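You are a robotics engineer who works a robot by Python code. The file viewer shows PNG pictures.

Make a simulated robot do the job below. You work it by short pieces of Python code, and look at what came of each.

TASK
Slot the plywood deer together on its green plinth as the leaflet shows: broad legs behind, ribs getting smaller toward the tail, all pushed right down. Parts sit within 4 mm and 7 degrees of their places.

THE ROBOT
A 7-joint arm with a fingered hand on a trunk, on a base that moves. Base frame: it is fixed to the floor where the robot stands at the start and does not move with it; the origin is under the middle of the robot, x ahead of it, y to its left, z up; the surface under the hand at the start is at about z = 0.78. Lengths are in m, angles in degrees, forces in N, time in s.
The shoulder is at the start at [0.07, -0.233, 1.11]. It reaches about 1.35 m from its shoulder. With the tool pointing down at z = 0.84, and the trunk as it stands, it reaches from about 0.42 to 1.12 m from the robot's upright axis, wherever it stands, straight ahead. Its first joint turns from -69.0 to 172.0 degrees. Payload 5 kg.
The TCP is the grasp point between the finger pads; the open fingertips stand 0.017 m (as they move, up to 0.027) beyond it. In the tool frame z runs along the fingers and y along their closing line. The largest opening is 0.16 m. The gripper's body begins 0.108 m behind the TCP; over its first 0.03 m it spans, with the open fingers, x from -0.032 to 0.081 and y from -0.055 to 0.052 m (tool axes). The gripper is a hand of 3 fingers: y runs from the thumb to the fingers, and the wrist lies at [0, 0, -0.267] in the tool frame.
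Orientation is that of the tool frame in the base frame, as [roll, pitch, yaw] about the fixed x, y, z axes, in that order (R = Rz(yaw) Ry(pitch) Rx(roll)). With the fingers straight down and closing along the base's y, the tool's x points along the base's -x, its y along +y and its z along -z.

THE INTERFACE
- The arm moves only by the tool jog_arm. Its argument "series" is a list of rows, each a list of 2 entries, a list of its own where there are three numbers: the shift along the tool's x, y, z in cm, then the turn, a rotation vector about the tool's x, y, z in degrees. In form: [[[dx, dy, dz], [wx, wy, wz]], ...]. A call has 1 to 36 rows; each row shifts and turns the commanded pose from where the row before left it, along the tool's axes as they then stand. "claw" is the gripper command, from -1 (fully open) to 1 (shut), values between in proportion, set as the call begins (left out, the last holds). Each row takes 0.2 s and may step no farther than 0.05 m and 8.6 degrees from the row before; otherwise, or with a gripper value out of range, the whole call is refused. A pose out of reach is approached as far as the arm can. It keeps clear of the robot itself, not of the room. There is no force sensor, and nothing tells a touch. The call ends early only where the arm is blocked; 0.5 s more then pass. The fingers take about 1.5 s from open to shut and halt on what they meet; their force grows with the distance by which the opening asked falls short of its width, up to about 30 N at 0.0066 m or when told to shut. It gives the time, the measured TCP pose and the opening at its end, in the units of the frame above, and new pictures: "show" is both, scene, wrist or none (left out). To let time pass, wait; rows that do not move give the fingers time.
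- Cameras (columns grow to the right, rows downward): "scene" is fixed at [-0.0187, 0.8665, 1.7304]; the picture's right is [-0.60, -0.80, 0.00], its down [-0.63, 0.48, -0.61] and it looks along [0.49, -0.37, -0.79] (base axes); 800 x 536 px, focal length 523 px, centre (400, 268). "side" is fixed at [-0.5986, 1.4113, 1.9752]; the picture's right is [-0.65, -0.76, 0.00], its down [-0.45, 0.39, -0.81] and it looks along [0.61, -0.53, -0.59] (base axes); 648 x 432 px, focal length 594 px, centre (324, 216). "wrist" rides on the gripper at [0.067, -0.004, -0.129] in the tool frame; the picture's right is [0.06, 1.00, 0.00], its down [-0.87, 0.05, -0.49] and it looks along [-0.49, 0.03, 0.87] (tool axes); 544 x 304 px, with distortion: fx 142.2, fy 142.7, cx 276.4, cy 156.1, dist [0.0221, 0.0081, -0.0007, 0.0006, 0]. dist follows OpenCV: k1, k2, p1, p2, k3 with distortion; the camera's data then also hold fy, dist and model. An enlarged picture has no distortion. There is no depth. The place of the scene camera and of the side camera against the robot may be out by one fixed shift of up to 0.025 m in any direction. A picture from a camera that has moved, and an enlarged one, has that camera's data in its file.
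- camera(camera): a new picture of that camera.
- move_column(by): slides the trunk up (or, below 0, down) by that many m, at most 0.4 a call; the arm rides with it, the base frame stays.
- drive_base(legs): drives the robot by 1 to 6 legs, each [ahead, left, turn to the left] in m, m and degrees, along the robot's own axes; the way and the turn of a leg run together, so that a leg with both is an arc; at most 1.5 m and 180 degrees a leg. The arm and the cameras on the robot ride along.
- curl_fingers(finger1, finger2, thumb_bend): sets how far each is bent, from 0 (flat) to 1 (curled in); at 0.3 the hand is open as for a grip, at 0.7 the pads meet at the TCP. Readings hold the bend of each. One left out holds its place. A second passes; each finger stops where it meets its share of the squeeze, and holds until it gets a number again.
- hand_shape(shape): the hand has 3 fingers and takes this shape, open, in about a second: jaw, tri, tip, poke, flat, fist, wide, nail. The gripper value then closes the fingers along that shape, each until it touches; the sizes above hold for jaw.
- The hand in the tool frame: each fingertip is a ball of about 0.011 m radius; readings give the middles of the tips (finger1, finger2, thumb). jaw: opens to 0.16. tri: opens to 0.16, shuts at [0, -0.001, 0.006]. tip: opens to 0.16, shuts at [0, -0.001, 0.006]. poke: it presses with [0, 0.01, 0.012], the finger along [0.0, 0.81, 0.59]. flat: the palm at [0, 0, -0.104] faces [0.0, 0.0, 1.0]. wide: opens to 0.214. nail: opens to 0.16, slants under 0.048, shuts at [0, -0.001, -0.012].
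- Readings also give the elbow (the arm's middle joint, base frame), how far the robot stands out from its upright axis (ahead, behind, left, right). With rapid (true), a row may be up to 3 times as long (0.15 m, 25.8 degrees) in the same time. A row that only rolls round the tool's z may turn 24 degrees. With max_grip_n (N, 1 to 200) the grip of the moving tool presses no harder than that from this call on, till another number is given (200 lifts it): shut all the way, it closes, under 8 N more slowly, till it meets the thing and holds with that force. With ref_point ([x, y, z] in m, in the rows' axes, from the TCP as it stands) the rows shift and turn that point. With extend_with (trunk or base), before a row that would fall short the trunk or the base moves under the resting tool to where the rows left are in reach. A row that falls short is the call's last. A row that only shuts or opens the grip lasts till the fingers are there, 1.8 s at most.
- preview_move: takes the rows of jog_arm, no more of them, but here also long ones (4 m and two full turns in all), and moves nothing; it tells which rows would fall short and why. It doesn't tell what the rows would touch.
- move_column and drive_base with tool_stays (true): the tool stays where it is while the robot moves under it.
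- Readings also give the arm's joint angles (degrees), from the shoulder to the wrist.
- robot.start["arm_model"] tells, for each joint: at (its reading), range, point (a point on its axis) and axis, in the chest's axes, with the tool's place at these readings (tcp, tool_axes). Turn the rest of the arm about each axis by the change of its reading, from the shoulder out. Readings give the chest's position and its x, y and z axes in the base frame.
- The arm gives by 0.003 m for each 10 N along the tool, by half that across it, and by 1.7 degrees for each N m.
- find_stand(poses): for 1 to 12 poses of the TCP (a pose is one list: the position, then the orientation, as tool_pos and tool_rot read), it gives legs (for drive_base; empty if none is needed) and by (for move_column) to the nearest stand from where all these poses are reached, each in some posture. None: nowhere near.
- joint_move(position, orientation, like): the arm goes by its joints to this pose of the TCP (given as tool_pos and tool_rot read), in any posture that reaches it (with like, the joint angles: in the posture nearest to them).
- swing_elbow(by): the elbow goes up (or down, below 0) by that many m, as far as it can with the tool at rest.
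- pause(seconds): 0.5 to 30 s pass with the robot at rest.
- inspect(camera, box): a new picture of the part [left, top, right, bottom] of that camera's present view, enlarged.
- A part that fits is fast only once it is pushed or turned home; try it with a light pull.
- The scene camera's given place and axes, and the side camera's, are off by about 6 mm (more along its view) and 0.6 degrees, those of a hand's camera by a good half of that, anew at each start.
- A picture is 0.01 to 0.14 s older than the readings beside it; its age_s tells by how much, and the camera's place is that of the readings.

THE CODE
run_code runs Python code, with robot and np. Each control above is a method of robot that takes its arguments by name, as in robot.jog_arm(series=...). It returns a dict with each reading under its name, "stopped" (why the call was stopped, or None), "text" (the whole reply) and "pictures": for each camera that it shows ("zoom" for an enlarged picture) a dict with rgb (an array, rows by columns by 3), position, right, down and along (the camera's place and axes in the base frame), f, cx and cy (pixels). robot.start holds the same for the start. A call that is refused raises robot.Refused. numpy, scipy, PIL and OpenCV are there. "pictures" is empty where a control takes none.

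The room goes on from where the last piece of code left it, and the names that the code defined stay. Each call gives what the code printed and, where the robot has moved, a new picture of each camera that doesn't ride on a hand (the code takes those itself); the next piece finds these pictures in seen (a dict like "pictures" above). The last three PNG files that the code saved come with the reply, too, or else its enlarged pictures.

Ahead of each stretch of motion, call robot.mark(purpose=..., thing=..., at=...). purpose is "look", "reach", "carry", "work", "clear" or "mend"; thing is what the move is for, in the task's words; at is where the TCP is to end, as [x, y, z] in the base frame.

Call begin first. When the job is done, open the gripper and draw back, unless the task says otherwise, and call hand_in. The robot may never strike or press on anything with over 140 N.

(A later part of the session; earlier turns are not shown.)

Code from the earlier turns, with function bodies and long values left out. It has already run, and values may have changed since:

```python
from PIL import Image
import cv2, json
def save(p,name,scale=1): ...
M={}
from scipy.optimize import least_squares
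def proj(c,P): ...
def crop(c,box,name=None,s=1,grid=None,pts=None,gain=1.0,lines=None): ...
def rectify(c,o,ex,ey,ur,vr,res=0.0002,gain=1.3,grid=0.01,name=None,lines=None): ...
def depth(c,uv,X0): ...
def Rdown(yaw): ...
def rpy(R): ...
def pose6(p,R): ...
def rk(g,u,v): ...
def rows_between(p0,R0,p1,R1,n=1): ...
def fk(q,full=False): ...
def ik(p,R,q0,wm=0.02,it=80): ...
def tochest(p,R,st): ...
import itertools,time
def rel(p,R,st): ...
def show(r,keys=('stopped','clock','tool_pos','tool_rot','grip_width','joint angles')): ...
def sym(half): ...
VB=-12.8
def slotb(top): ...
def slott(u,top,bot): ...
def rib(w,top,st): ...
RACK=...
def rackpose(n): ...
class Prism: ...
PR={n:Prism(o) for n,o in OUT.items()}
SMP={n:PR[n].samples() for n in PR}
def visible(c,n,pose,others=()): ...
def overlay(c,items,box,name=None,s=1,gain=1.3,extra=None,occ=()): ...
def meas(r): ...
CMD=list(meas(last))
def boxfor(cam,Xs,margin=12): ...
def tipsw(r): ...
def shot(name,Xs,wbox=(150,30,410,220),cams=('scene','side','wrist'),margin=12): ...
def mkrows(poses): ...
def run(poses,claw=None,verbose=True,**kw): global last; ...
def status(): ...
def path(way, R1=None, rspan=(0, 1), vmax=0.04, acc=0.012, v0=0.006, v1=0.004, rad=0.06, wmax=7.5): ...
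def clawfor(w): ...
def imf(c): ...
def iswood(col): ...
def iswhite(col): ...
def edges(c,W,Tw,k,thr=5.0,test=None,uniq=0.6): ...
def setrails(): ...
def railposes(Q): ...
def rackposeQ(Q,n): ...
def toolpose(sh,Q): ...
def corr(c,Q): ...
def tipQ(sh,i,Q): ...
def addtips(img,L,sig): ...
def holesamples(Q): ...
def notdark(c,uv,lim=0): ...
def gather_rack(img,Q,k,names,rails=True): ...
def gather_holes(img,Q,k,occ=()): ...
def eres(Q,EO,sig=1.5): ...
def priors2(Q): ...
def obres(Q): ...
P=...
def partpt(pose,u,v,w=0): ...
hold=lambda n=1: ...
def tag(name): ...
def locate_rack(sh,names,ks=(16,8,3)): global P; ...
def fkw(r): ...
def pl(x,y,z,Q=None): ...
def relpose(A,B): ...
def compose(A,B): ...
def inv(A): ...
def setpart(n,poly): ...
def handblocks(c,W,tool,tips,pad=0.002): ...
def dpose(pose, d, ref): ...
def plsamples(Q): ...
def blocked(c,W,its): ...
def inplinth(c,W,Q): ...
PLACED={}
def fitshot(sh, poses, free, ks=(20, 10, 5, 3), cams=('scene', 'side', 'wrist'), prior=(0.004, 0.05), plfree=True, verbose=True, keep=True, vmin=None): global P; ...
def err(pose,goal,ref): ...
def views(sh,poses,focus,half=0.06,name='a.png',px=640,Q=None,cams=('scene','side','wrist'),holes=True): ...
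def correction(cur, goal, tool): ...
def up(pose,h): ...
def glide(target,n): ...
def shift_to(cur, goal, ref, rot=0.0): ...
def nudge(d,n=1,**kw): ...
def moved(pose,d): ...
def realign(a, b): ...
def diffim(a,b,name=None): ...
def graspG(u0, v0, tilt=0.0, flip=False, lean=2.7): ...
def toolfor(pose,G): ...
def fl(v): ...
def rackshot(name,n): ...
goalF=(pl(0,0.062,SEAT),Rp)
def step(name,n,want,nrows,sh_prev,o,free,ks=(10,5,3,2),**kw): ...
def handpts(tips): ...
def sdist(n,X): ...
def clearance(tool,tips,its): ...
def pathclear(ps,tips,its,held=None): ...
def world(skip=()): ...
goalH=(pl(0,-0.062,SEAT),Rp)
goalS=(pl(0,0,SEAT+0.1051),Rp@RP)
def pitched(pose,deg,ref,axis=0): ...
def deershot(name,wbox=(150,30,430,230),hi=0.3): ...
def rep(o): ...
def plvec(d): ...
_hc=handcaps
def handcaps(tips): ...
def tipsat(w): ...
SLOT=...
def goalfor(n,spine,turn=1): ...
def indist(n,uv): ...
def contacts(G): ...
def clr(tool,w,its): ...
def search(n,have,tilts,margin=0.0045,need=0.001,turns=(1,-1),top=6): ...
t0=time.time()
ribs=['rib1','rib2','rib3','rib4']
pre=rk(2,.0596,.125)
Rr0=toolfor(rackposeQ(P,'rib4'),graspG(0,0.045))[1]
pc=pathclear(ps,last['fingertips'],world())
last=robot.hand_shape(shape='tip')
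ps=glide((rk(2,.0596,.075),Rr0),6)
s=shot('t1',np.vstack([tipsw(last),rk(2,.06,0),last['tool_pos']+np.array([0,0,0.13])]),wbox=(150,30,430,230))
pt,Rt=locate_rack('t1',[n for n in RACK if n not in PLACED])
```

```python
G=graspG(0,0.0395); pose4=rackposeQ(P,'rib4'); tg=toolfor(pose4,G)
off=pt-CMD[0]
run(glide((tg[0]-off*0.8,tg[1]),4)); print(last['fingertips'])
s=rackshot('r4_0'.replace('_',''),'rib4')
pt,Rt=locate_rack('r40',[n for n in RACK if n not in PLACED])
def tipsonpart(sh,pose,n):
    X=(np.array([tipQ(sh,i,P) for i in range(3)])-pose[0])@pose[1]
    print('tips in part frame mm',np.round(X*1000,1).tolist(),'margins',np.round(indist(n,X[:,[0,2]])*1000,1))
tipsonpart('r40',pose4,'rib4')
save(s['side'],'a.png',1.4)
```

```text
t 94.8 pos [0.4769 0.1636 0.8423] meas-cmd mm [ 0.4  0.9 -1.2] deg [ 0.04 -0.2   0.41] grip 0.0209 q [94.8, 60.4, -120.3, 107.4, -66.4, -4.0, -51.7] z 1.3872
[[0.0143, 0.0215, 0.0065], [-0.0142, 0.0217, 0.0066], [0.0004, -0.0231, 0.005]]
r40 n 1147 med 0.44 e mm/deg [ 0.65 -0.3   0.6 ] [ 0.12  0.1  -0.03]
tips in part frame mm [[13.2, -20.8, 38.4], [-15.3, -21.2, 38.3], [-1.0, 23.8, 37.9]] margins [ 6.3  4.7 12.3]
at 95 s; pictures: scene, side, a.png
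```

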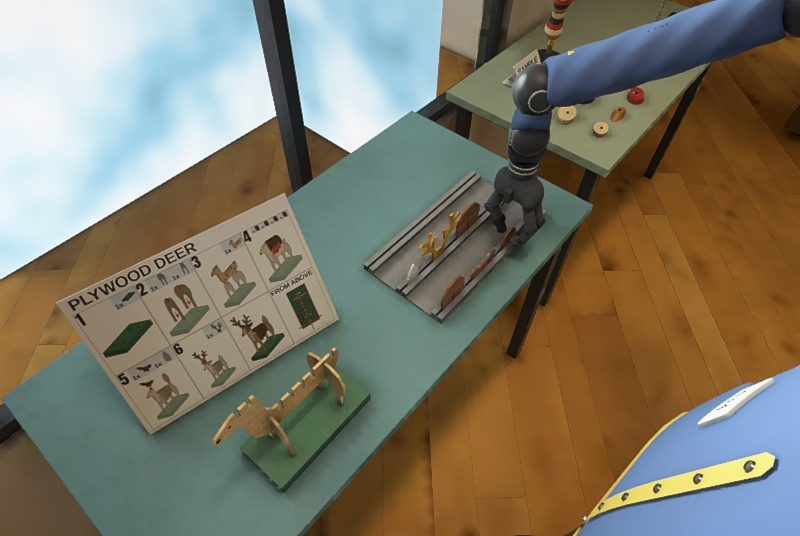

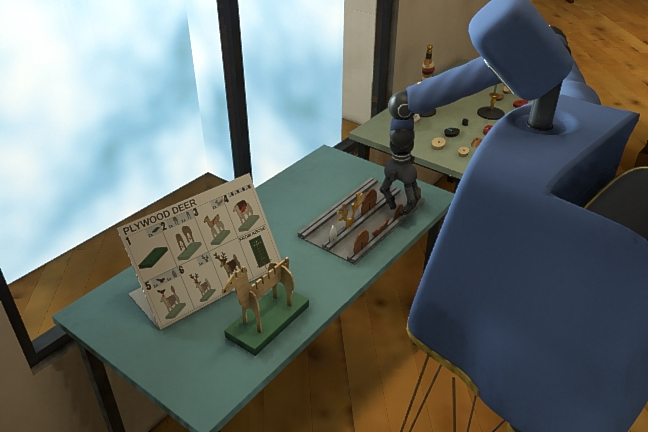

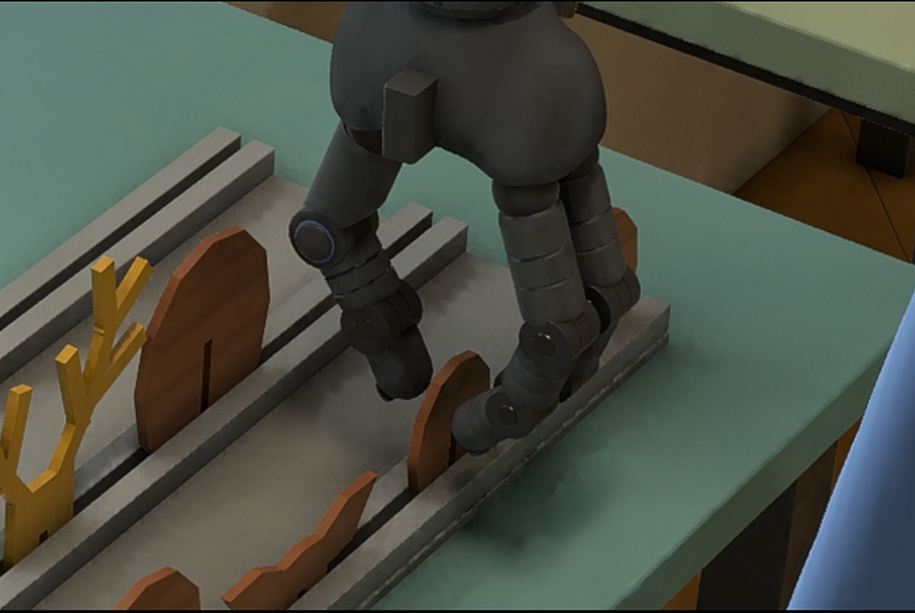

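```python
def survey(name,free=None,ks=(10,5,3,2)):
    Xs=[pl(x,y,z) for x in (-.056,.056) for y in (-.115,.115) for z in (-0.026,0.16)]+[pl(0,.155,0.25),pl(0,-.1,0.19),pl(0.07,.1,0.33),pl(-0.07,.1,0.33)]
    shot(name,np.array(Xs),cams=('scene','side'),margin=8); tag(name)
    oo,_=fitshot(name,dict(PLACED),free or list(PLACED),ks=ks,cams=('scene','side'),plfree=False); PLACED.update(oo); report(oo); return oo
def nominal(n):
    return {'legF':goalF,'legH':goalH,'spine':goalS}.get(n) or goalfor(n,goalS)
def report(oo):
    for n in oo:
        ref=np.array([0,0,.1166 if n.startswith('leg') else 0.02 if n=='spine' else SLOT[n][2]/1000])
        print('%-6s'%n,err(oo[n],nominal(n),ref), ('| to body '+err(oo[n],goalfor(n,oo['spine']),ref)) if n in SLOT else '')
survey('d1')
run(hold(),claw=1.0,max_grip_n=15); print(last['fingertips'])
def carry(n,G,hh,top,mid=(0.44,0.5),first=0.05):
    goal=goalfor(n,PLACED['spine']); hov=toolfor(up(goal,hh),G)
    ps=path([np.r_[CMD[0][:2],max(top-0.06,CMD[0][2]+0.08)],np.r_[mid,top],np.r_[hov[0][:2],top],hov[0]],hov[1],rspan=(0.15,0.8),rad=[first,0.15,0.035],v0=0.004,v1=0.002,acc=0.008)
    pv=robot.preview_move(series=mkrows(ps[:36]))['text'].split('\n')[0]
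    pc=pathclear(ps,last['fingertips'],world([n])[:-6],held=(n,G)); print(len(ps),pv,{k:v for k,v in pc.items() if v<20})
    return ps,pc,goal
ps,pc,goal=carry('rib4',G,0.0597,1.05)
assert min(pc.values())>2
robot.mark(purpose='carry',thing='smallest rib',at=fl(toolfor(up(goal,0.016),G)[0]))
run(ps)
s=deershot('r41',wbox=(170,20,400,230))
o=dict(PLACED); o['rib4']=compose(meas(last),G)
o,Q=fitshot('r41',o,['rib4'],cams=('scene','side'),plfree=False,ks=(14,8,4,3))
views('r41',o,o['rib4'][0],0.06,'a.png',holes=False); report(o)
n='rib4'; c=corr(M['r41_side'],P); rectify(c,o[n][0]+o[n][1][:,1]*0.0025,-o[n][1][:,0],o[n][1][:,2],(-0.04,0.04),(-0.025,0.06),lines=[np.vstack([PR[n].poly,PR[n].poly[:1]])],name='b.png',grid=0.01,gain=2,res=0.0001);
```

```text
scene 2032 med 0.19 p90 0.57; side 2227 med 0.20 p90 0.56; e [0. 0. 0.] [0. 0. 0.] plinth moved [0. 0. 0. 0.]
legH   shift mm [ 0.02  0.05 -0.01] turn deg [0.07 0.01 0.03] 
legF   shift mm [-0.09  0.13  0.13] turn deg [ 0.02 -0.03  0.41] 
spine  shift mm [-0.06  0.23 -0.04] turn deg [-0.02  0.16 -0.06] 
t 96.3 pos [0.4772 0.1638 0.8419] meas-cmd mm [ 0.7  1.1 -1.6] deg [ 0.04 -0.2   0.41] grip 0.0003 q [94.8, 60.4, -120.3, 107.4, -66.3, -4.0, -51.7] z 1.3871
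[[0.0144, 0.0117, 0.0067], [-0.0153, 0.0113, 0.0074], [0.0008, -0.0109, 0.0045]]
25 every row is in reach {'held-spine': 5.3}
t 101.8 pos [0.3941 0.7403 1.0094] meas-cmd mm [-1.   0.4 -1.8] deg [ 0.22 -0.01  0.14] grip 0.0003 q [107.3, 5.2, -111.2, 109.6, -68.7, 10.0, -85.1] z 1.3807
scene 161 med 0.27 p90 0.66; side 206 med 0.31 p90 1.32; e [0. 0. 0.] [0. 0. 0.] plinth moved [0. 0. 0. 0.]
legH   shift mm [ 0.02  0.05 -0.01] turn deg [0.07 0.01 0.03] 
legF   shift mm [-0.09  0.13  0.13] turn deg [ 0.02 -0.03  0.41] 
spine  shift mm [-0.06  0.23 -0.04] turn deg [-0.02  0.16 -0.06] 
rib4   shift mm [ 0.84  1.14 60.97] turn deg [ 1.44 -0.43 -1.08] | to body shift mm [ 0.94  0.91 60.99] turn deg [ 1.46 -0.59 -1.02]
at 102 s; pictures: scene, side, a.png, b.png
```

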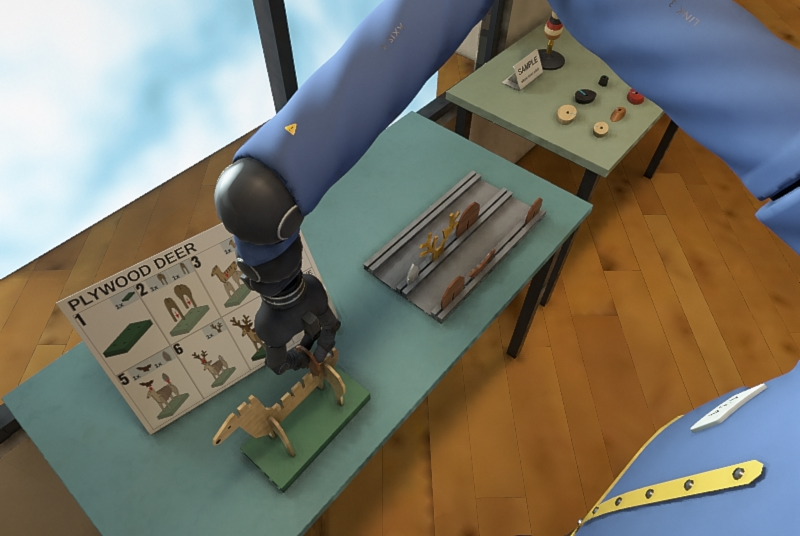

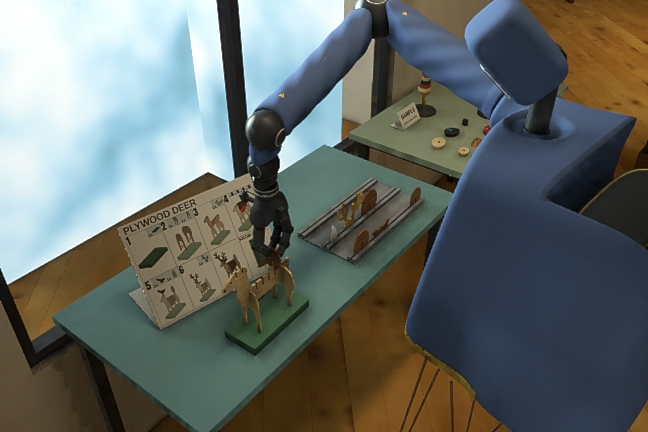

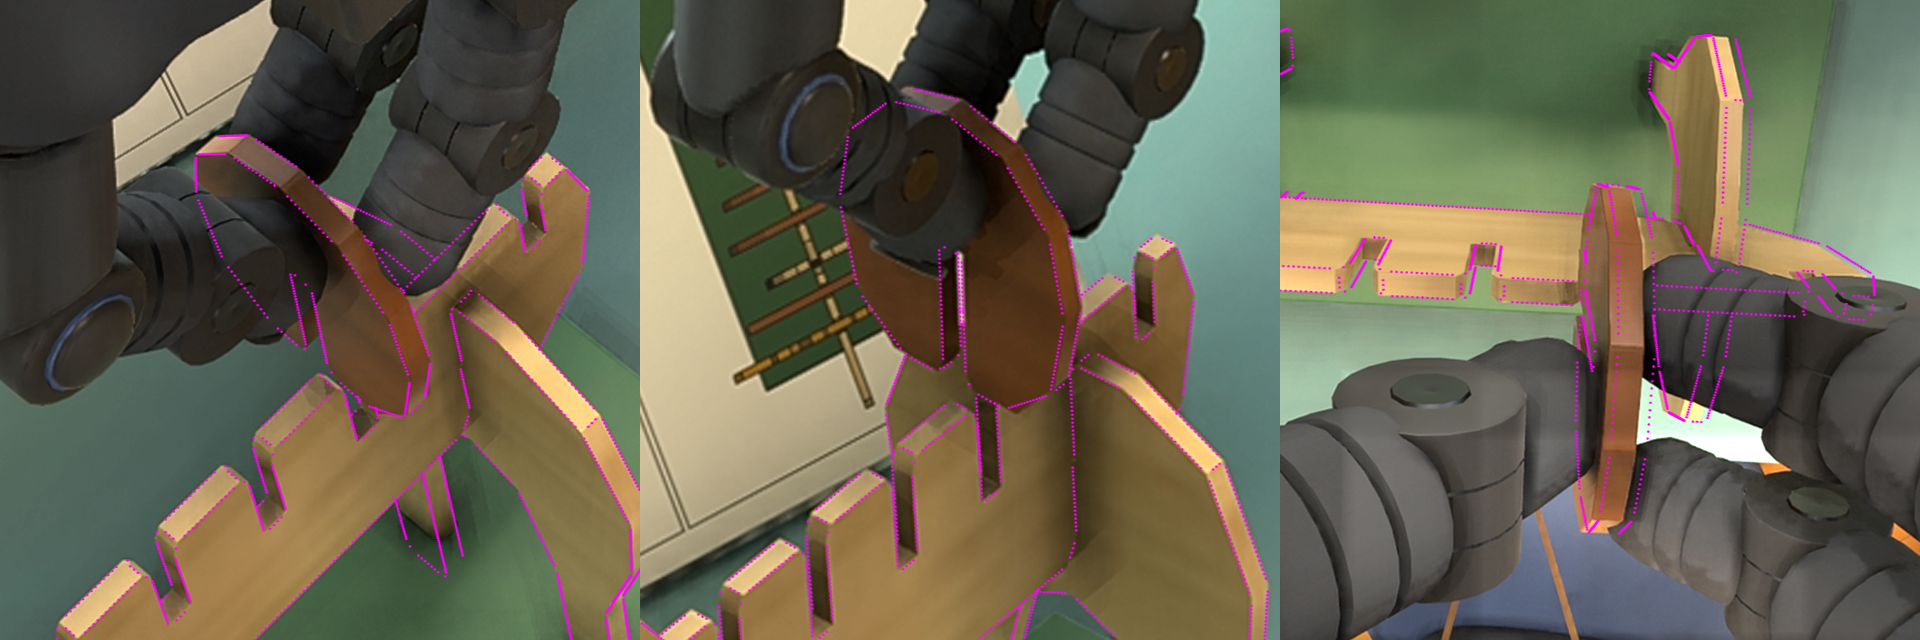

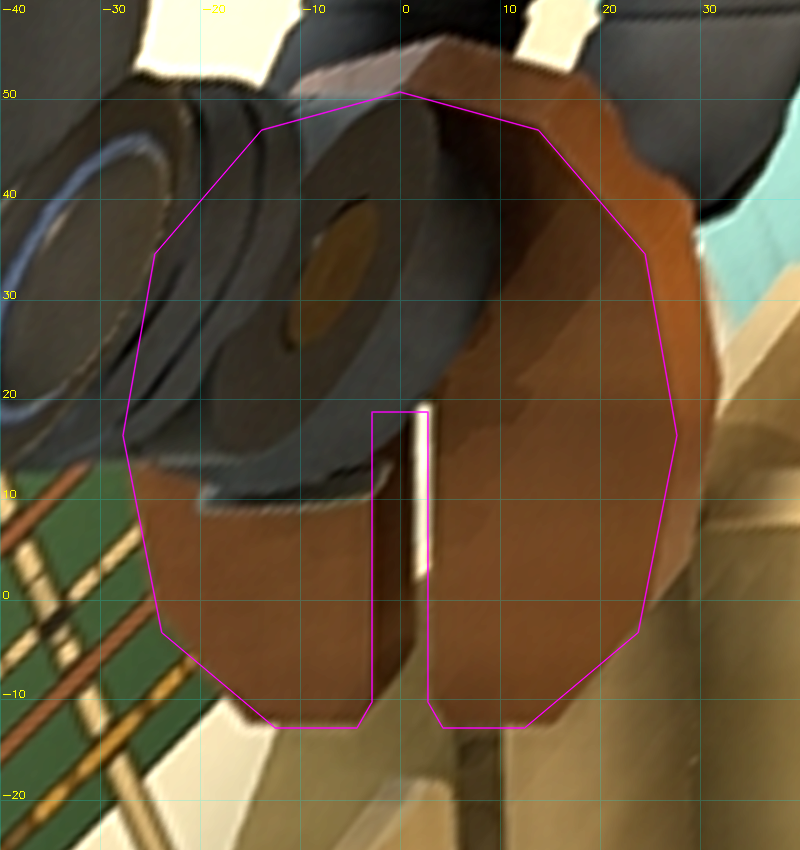

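```python
def rib(w,top,st):
    h=top-VB
    return sym(slotb(st)+[(0.55*w,VB),(0.875*w,VB+0.16*h),(w,VB+0.455*h),(0.875*w,VB+0.745*h),(0.5*w,VB+0.94*h),(0,top)])
def refine_outline(n,half,obs,fixed=(),ks=(3,2),sd=0.7):
    # fit the free vertices of a symmetric outline to edges in several pictures; obs: (img,pose,occluders,tool,tips)
    half=np.array(half,float); h0=half.copy()
    for k in ks:
        setpart(n,sym(half)); poly=PR[n].poly; X,Tn,_,_,ID=SMP[n]; rows=[]
        for img,pose,occ,tool,tips in obs:
            c=corr(M[img],P); ok,sil=visible(c,n,pose,occ); ok&=ID>=0; W=X@pose[1].T+pose[0]
            if tool is not None: ok[ok]&=~handblocks(c,W[ok],tool,tips)
            o_,q,nn,w=edges(c,W[ok],Tn[ok]@pose[1].T,k,test=iswhite if n=='tail' else iswood,thr=4)
            i=ID[ok][o_]; x=X[ok][o_]; a=poly[i]; b=poly[(i+1)%len(poly)]; f=np.linalg.norm(x[:,[0,2]]-a,axis=1)/np.linalg.norm(b-a,axis=1)
            rows.append((c,pose,i,f,x[:,1],q[o_],nn[o_],w[o_]))
        def fun(z):
            hh=h0+z.reshape(-1,2); hh[np.abs(h0[:,0])<1e-9,0]=0; pp=sym(hh)/1000; r=[z/sd]
            for c,pose,i,f,y,q,nn,w in rows:
                uv=pp[i]*(1-f[:,None])+pp[(i+1)%len(pp)]*f[:,None]
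                r.append(np.sum((proj(c,np.c_[uv[:,0],y,uv[:,1]]@pose[1].T+pose[0])-q)*nn,1)*w/0.8)
            return np.concatenate(r)
        z=least_squares(fun,(half-h0).ravel(),loss='cauchy',f_scale=2).x.reshape(-1,2); z[list(fixed)]=0
        half=h0+z; half[np.abs(h0[:,0])<1e-9,0]=0
    setpart(n,sym(half)); return half
HALF={}
for n,a in dict(rib1=(45.6,82.5,34.5),rib2=(39.5,71.5,29.8),rib3=(33.6,62,24.8),rib4=(27.7,50.8,18.8)).items():
    full=rib(*a); half=full[:len(full)//2+1]
    occ=[(m,rackposeQ(P,m)) for m in RACK if m!=n]+railposes(P)
    HALF[n]=refine_outline(n,half,[(img,rackposeQ(P,n),occ,None,None) for img in ('rack_sc','rack_sd')],fixed=(2,3,4))
    print(n,np.round(HALF[n],1).tolist())
def iswood(col):
    r,g,b=col[...,0],col[...,1],col[...,2]
    return (r>g*1.08)&(r>b*1.3)&(r>25)
o,Q=fitshot('r41',o,['rib4','spine','legH'],plfree=False,ks=(14,8,4,3,2)); report(o)
views('r41',o,o['rib4'][0],0.06,'a.png',holes=False)
```

```text
rib1 [[0.0, 34.7], [2.7, 34.7], [2.8, -10.2], [4.3, -12.8], [25.1, -12.8], [40.0, 2.6], [45.6, 30.6], [39.9, 58.0], [22.9, 76.8], [0.0, 82.5]]
rib2 [[0.0, 29.8], [2.7, 29.8], [2.8, -10.2], [4.3, -12.8], [21.7, -12.8], [34.7, 0.7], [39.7, 25.7], [34.8, 50.0], [19.9, 66.6], [0.0, 71.6]]
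rib3 [[0.0, 24.8], [2.7, 24.8], [2.8, -10.2], [4.3, -12.8], [18.5, -12.8], [29.5, -0.7], [33.6, 21.3], [29.6, 42.4], [16.8, 57.1], [0.0, 61.6]]
rib4 [[0.0, 19.0], [2.7, 19.0], [2.8, -10.2], [4.3, -12.8], [15.2, -12.8], [24.3, -2.6], [27.6, 16.1], [24.4, 34.4], [13.8, 47.1], [0.0, 50.9]]
scene 1582 med 0.22 p90 0.84; side 1783 med 0.21 p90 0.63; wrist 1662 med 0.27 p90 0.81; e [ 0.9 -0.9  1.8] [-0.07  0.14  0.07] plinth moved [0. 0. 0. 0.]
legH   shift mm [-0.08  0.09 -0.02] turn deg [0.09 0.03 0.04] 
legF   shift mm [-0.09  0.13  0.13] turn deg [ 0.02 -0.03  0.41] 
spine  shift mm [-0.17  0.3   0.15] turn deg [-0.    0.15 -0.06] 
rib4   shift mm [ 0.81  1.19 61.33] turn deg [ 1.28 -0.66 -0.92] | to body shift mm [ 1.02  0.9  61.19] turn deg [ 1.28 -0.81 -0.86]
at 102 s; pictures: a.png
```

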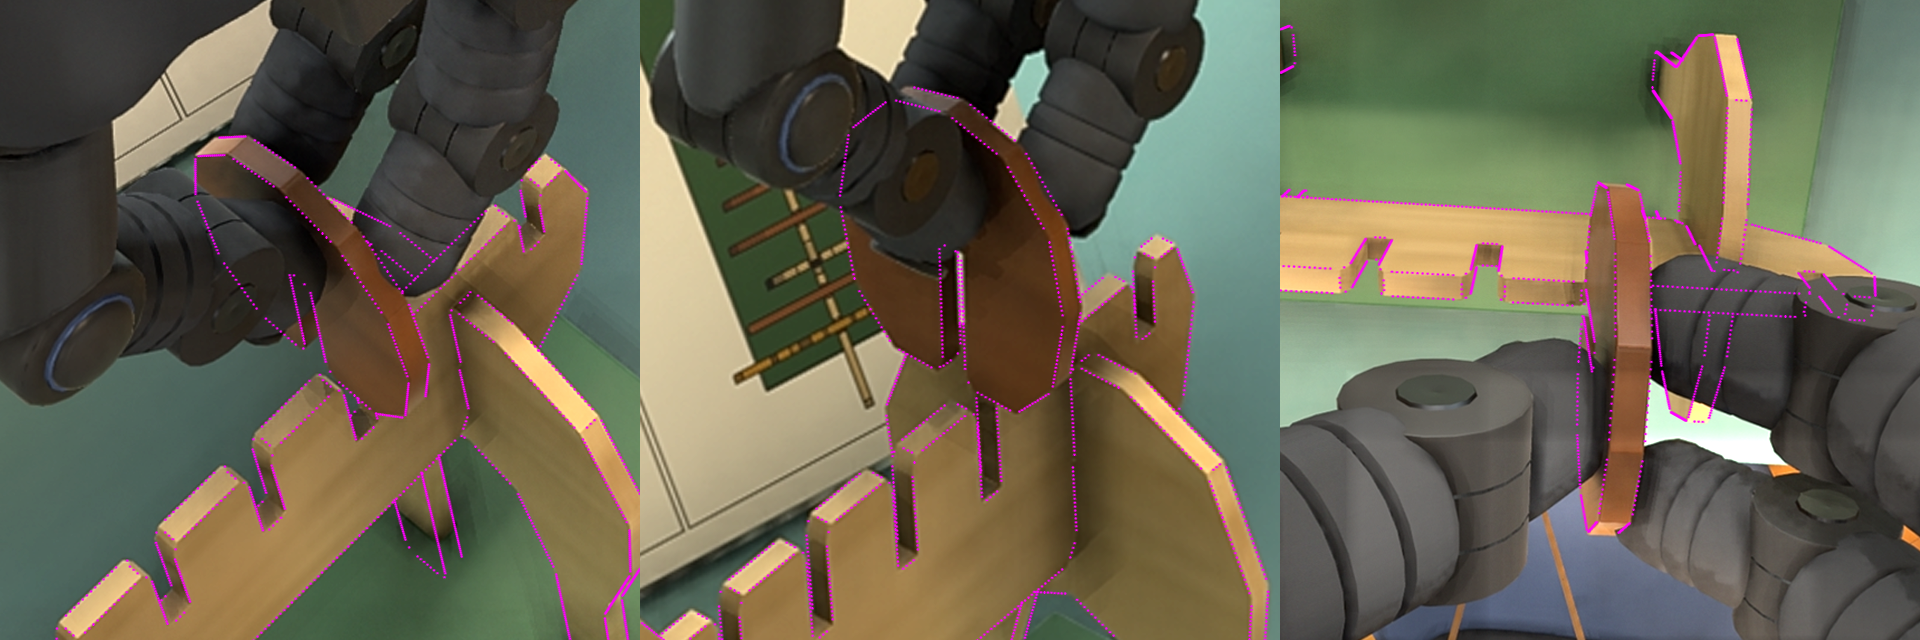

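```python
def descend(n,o,sh,hs,bias=(0,0),first=1):
    goal=goalfor(n,o['spine']); T_=toolpose(sh,P); cur=o[n]
    ws=[moved(goal,[bias[0],bias[1],h]) for h in hs]
    tg=[correction(cur,w,T_) for w in ws]
    run(glide(tg[0],first)+tg[1:]); o=dict(o); o[n]=ws[-1]; return o
def look(name,o,n,free=None,ks=(12,6,3,2),half=0.06,wbox=(170,20,400,230)):
    deershot(name,wbox=wbox); o,_=fitshot(name,o,free or [n,'spine','legH'],plfree=False,ks=ks); report({k:o[k] for k in ('spine',n)})
    views(name,o,o[n][0]+[0,0,0.01],half,'a.png',holes=False)
    T_=toolpose(name,P); print('hand clearance mm',{k:round(v*1000,1) for k,v in clearance(T_,last['fingertips'],[(m,o[m]) for m in o if m!=n]).items() if v<0.02})
    return o
o=descend('rib4',o,'r41',[57.5,54,49,43,38,34],first=2)
o=look('r42',o,'rib4')
```

```text
t 103.5 pos [0.3935 0.7381 0.9846] meas-cmd mm [-1.  -1.3  0.6] deg [-0.13  0.1  -0.01] grip 0.0003 q [105.6, 3.8, -112.7, 107.9, -68.9, 9.5, -86.5] z 1.3807
scene 1441 med 0.23 p90 0.94; side 1591 med 0.21 p90 0.70; wrist 1483 med 0.33 p90 1.02; e [ 0.8 -0.6  2. ] [-0.02  0.04  0.05] plinth moved [0. 0. 0. 0.]
spine  shift mm [-0.15  0.28  0.14] turn deg [ 0.    0.15 -0.01] 
rib4   shift mm [-0.58  0.41 34.21] turn deg [-0.42  1.08 -0.56] | to body shift mm [-0.42  0.13 34.08] turn deg [-0.43  0.94 -0.54]
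hand clearance mm {'spine': 19.4}
at 104 s; pictures: scene, side, a.png
```

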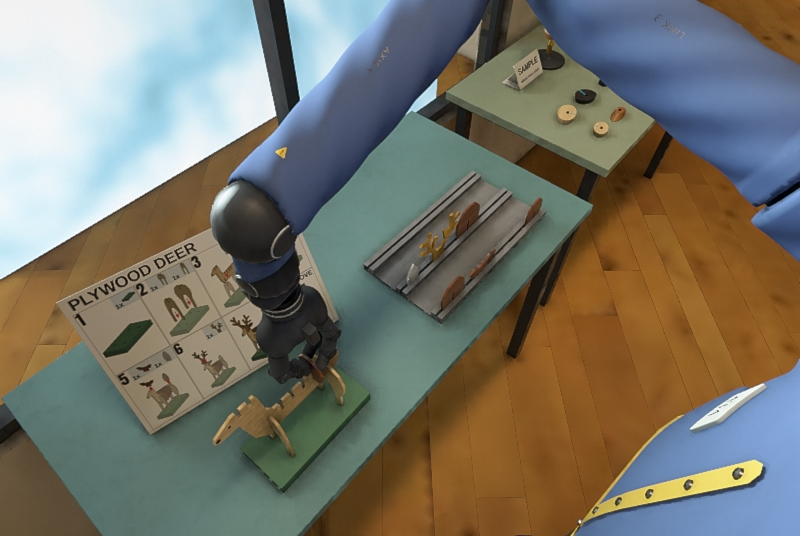

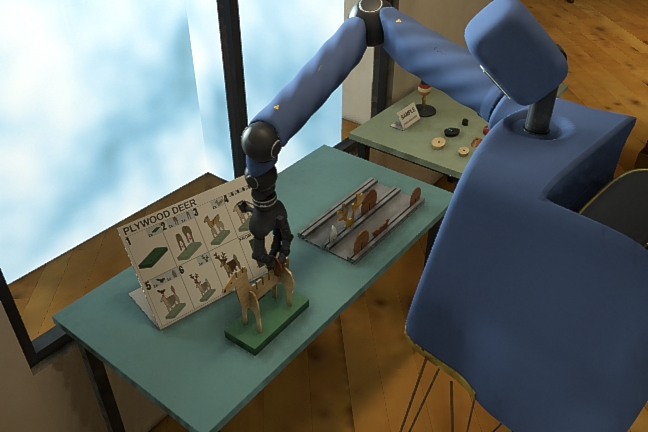

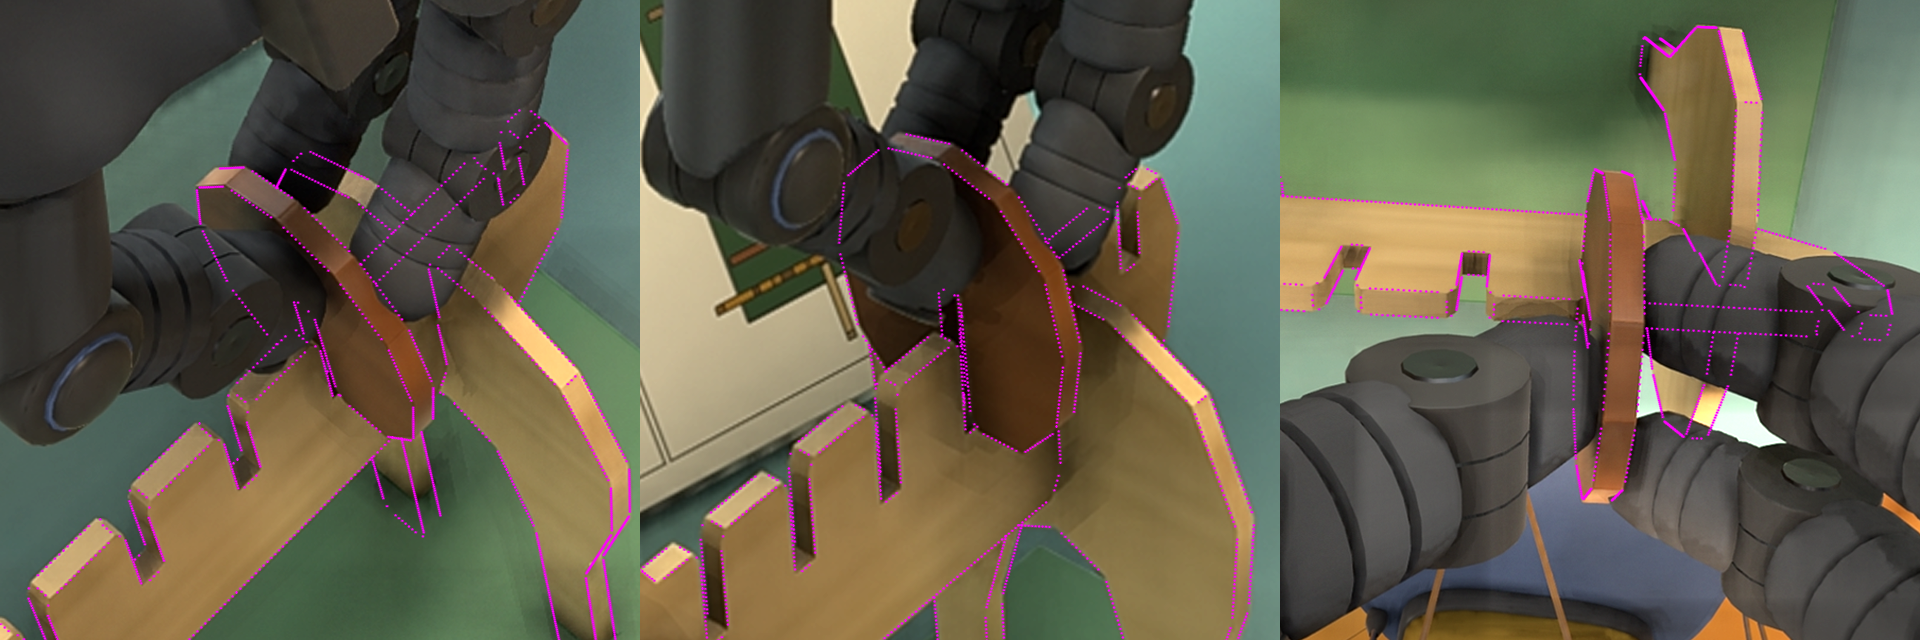

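```python
def slide(dz,dx=0,dy=0,steps=5):
    c0=CMD[0].copy(); fs=np.arange(1,steps+1)/steps
    run([(c0+plvec([dx*min(1,f*steps),dy*min(1,f*steps),dz*f]),CMD[1]) for f in fs])
slide(-18,0.6,-0.1,6); o['rib4']=moved(o['rib4'],[0.5,0,-18])
o=look('r43',o,'rib4')
```

```text
t 105.1 pos [0.3954 0.7415 0.9698] meas-cmd mm [0.3 2.1 3.8] deg [0.09 0.05 0.09] grip 0.0003 q [105.0, 3.4, -113.8, 107.4, -67.8, 8.8, -86.7] z 1.3796
scene 1393 med 0.25 p90 0.95; side 1516 med 0.22 p90 0.71; wrist 1378 med 0.39 p90 0.93; e [ 0.2 -1.1  0.8] [-0.08  0.02  0.02] plinth moved [0. 0. 0. 0.]
spine  shift mm [-0.01  0.48  0.12] turn deg [0.   0.16 0.15] 
rib4   shift mm [ 0.46  0.7  20.39] turn deg [-0.43  1.05 -0.79] | to body shift mm [ 0.38  0.23 20.28] turn deg [-0.43  0.9  -0.93]
hand clearance mm {'legH': 11.3, 'spine': 3.5}
at 105 s; pictures: scene, side, a.png
```

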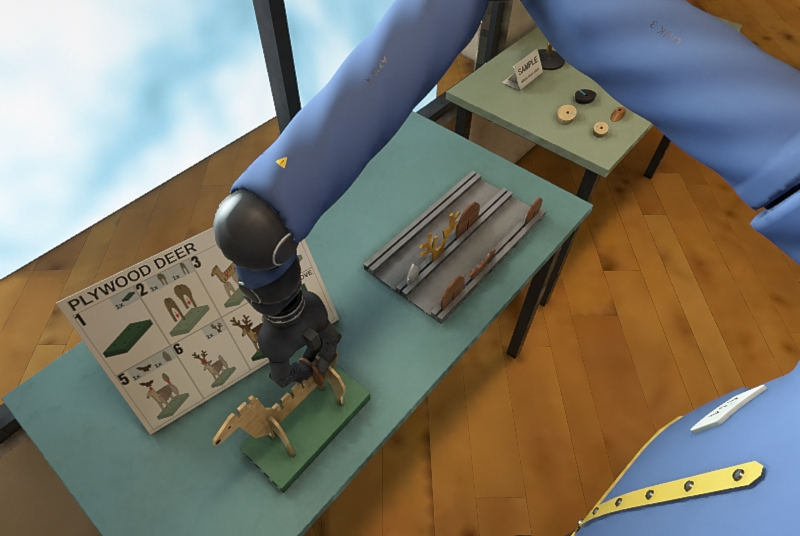

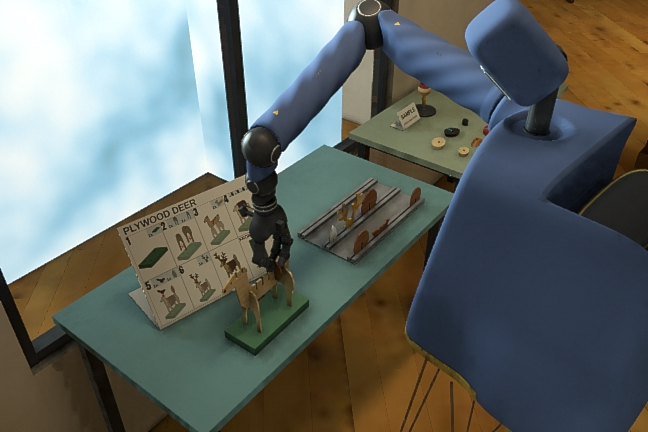

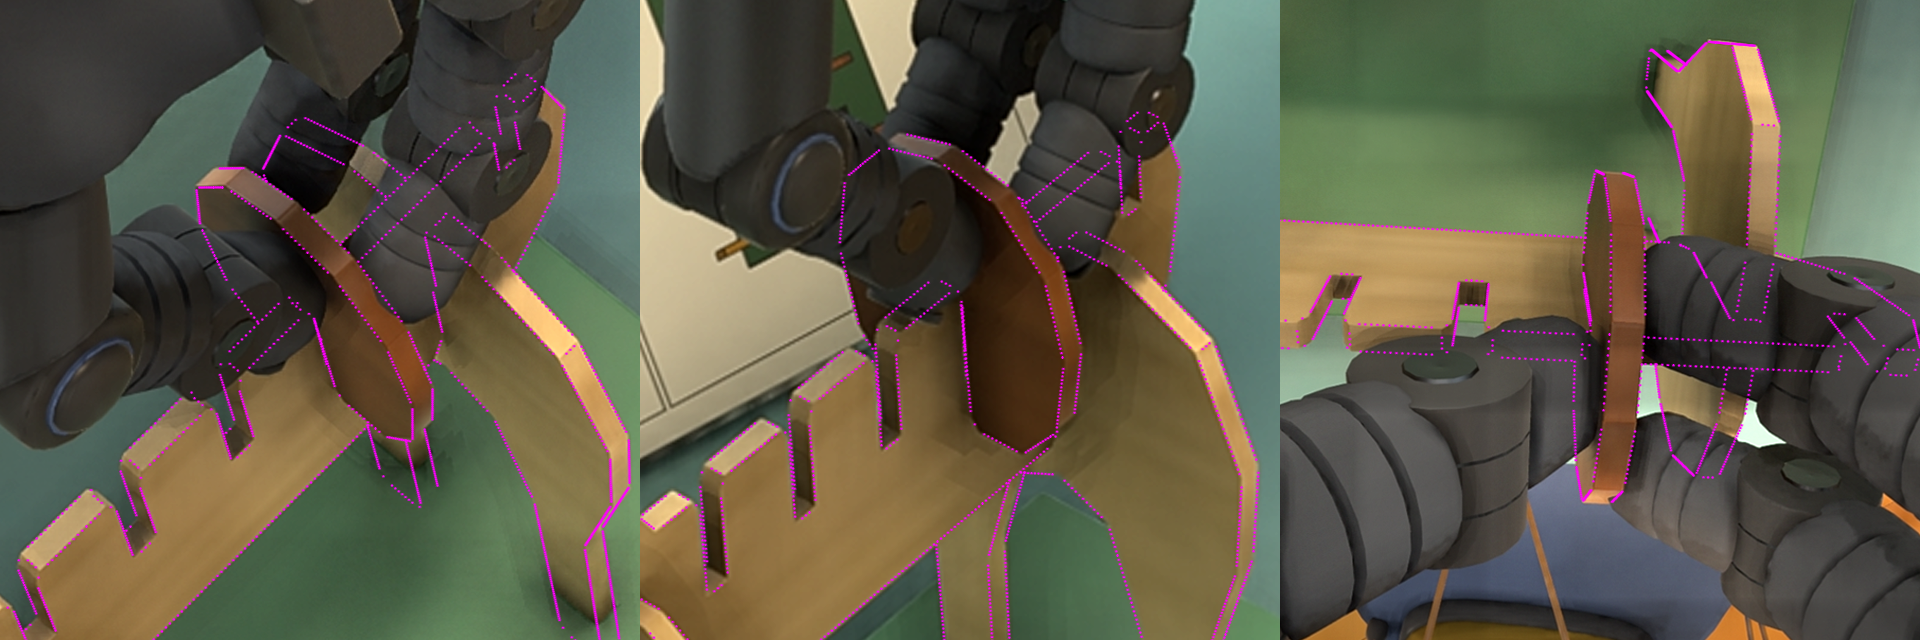

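```python
T_=toolpose('r43',P); th=tipQ('r43',2,P); print(last['fingertips'],'thumb over back mm',(th[2]-partpt(o['spine'],0,0.0433)[2])*1000)
ims=[]
for sh in ('r42','r43'):
    row=[]
    for cam,h in (('side',45),('scene',70)):
        c=corr(M[sh+'_'+cam],P); uv=proj(c,th-[0,0,0.01])[0]
        row.append(cv2.resize(crop(c,[uv[0]-h,uv[1]-h,uv[0]+h,uv[1]+h],None,8,None,gain=2.6),(640,640),interpolation=cv2.INTER_AREA))
    ims.append(np.hstack(row))
Image.fromarray(np.vstack(ims)).save('a.png')
A=M['r42_wrist']['rgb'].astype(float); B=M['r43_wrist']['rgb'].astype(float)
Image.fromarray(np.clip(128+(B-A)*3,0,255).astype(np.uint8)[300:1100,200:1100]).save('b.png')
```

```text
[[0.0144, 0.0117, 0.0067], [-0.0149, 0.011, 0.0058], [0.0008, -0.0109, 0.0045]] thumb over back mm 15.206967425703155
at 105 s; pictures: a.png, b.png
```

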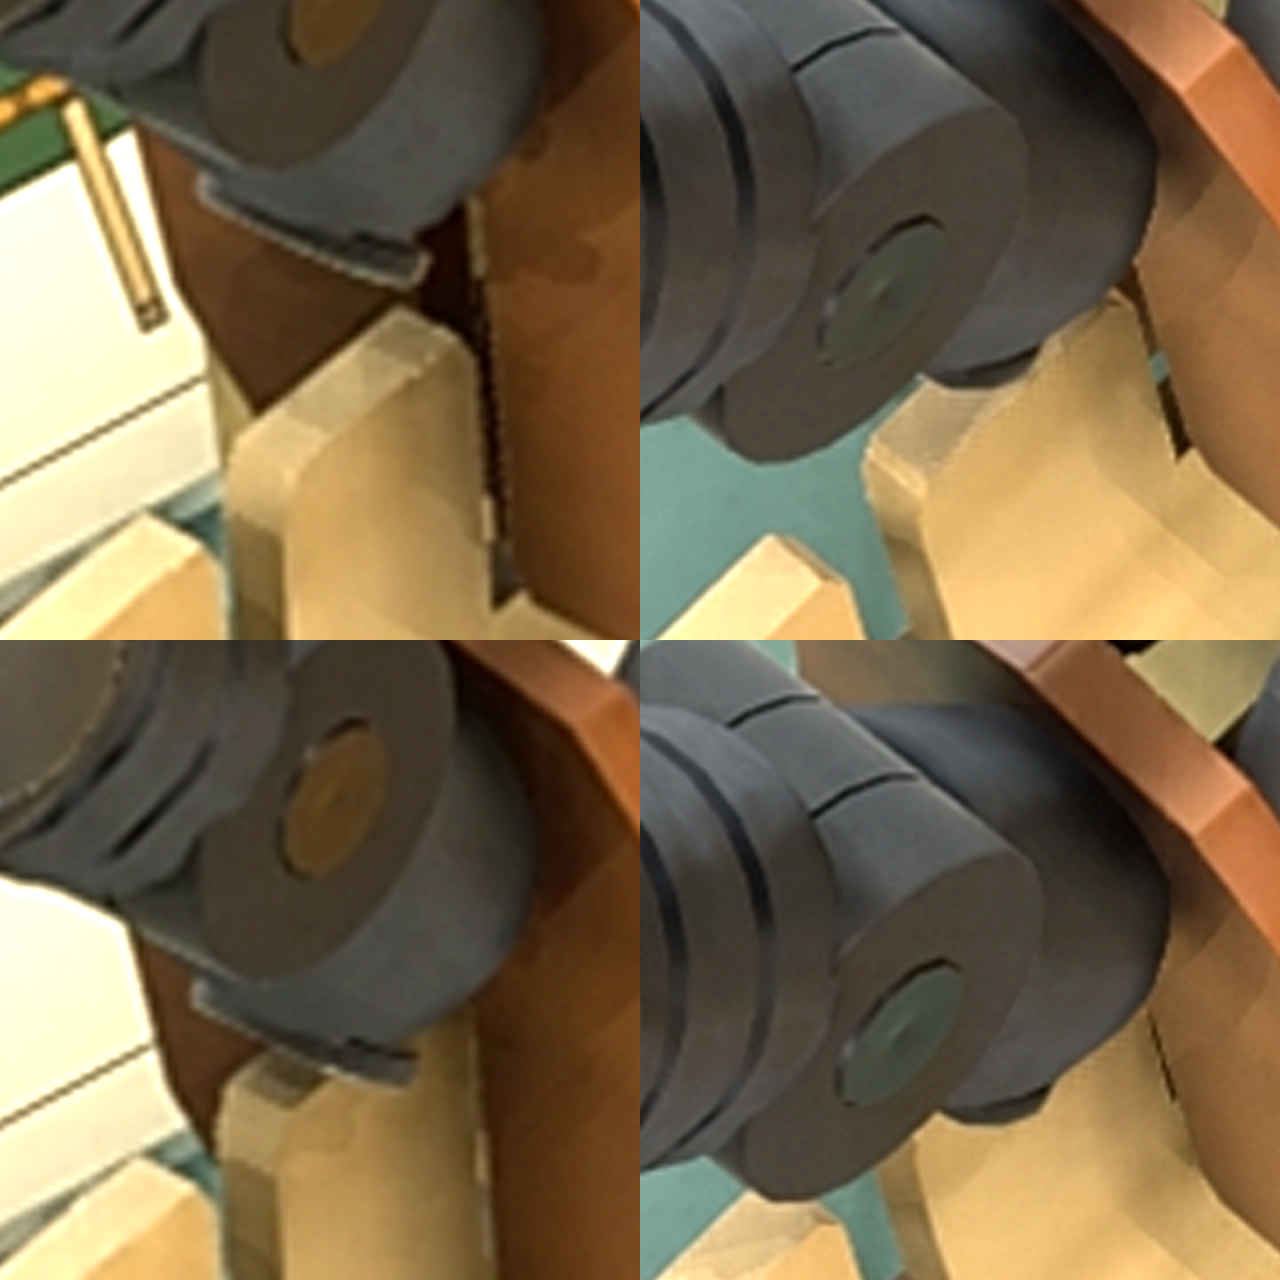

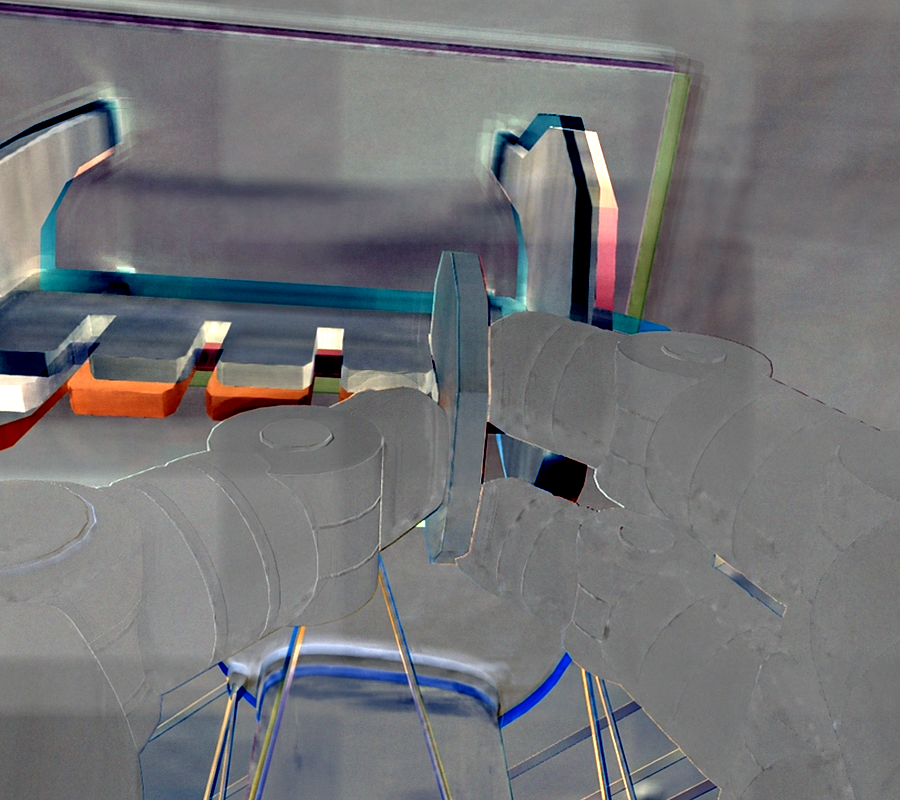

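```python
def handcaps(tips):
    caps=_hc(tips); tips=np.array(tips,float)
    for i in (0,1):
        q=tips[i]+[0,0.001,0.0115]; caps.append((q+[.004,0,0],q-[.004,0,0],0.0025)); q=tips[i]+[0,0.008,0.0075]; caps.append((q+[.004,0,0],q-[.004,0,0],0.0025))
    q=tips[2]+[0,-0.0055,0.0128]; caps.append((q+[.005,0,0],q-[.005,0,0],0.0025)); q=tips[2]+[0,-0.010,0.006]; caps.append((q+[.005,0,0],q-[.005,0,0],0.0025))
    return caps
HP={w:handpts(tipsat(w)) for w in (None,0.011,0.022)}
nudge([0,-0.4,3.7],1)
run(hold(),claw=clawfor(0.013)); print(last['fingertips'])
o['rib4']=goalfor('rib4',o['spine'])
o=look('r44',o,'rib4',ks=(10,5,3,2))
```

```text
t 105.6 pos [0.3952 0.7399 0.9701] meas-cmd mm [0.  0.8 0.4] deg [0.06 0.14 0.09] grip 0.0003 q [105.1, 3.6, -113.7, 107.5, -68.0, 8.9, -86.8] z 1.3789
t 106.6 pos [0.3953 0.7393 0.9698] meas-cmd mm [0.1 0.2 0.1] deg [-0.03  0.12  0.09] grip 0.0146 q [105.2, 3.5, -113.7, 107.5, -68.0, 8.9, -86.7] z 1.3791
[[0.0154, 0.0181, 0.006], [-0.015, 0.0173, 0.0066], [0.0, -0.0196, 0.0043]]
scene 1393 med 0.25 p90 0.79; side 1500 med 0.21 p90 0.68; wrist 1436 med 0.35 p90 0.92; e [ 0.7 -0.5  1.2] [0.07 0.1  0.01] plinth moved [0. 0. 0. 0.]
spine  shift mm [0.01 0.35 0.15] turn deg [-0.    0.17  0.15] 
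rib4   shift mm [0.06 0.21 0.34] turn deg [-0.07  0.16 -0.57] | to body shift mm [-0.04 -0.14  0.19] turn deg [-0.07 -0.01 -0.72]
hand clearance mm {'legH': 9.8, 'spine': 2.0}
at 107 s; pictures: scene, side, a.png
```

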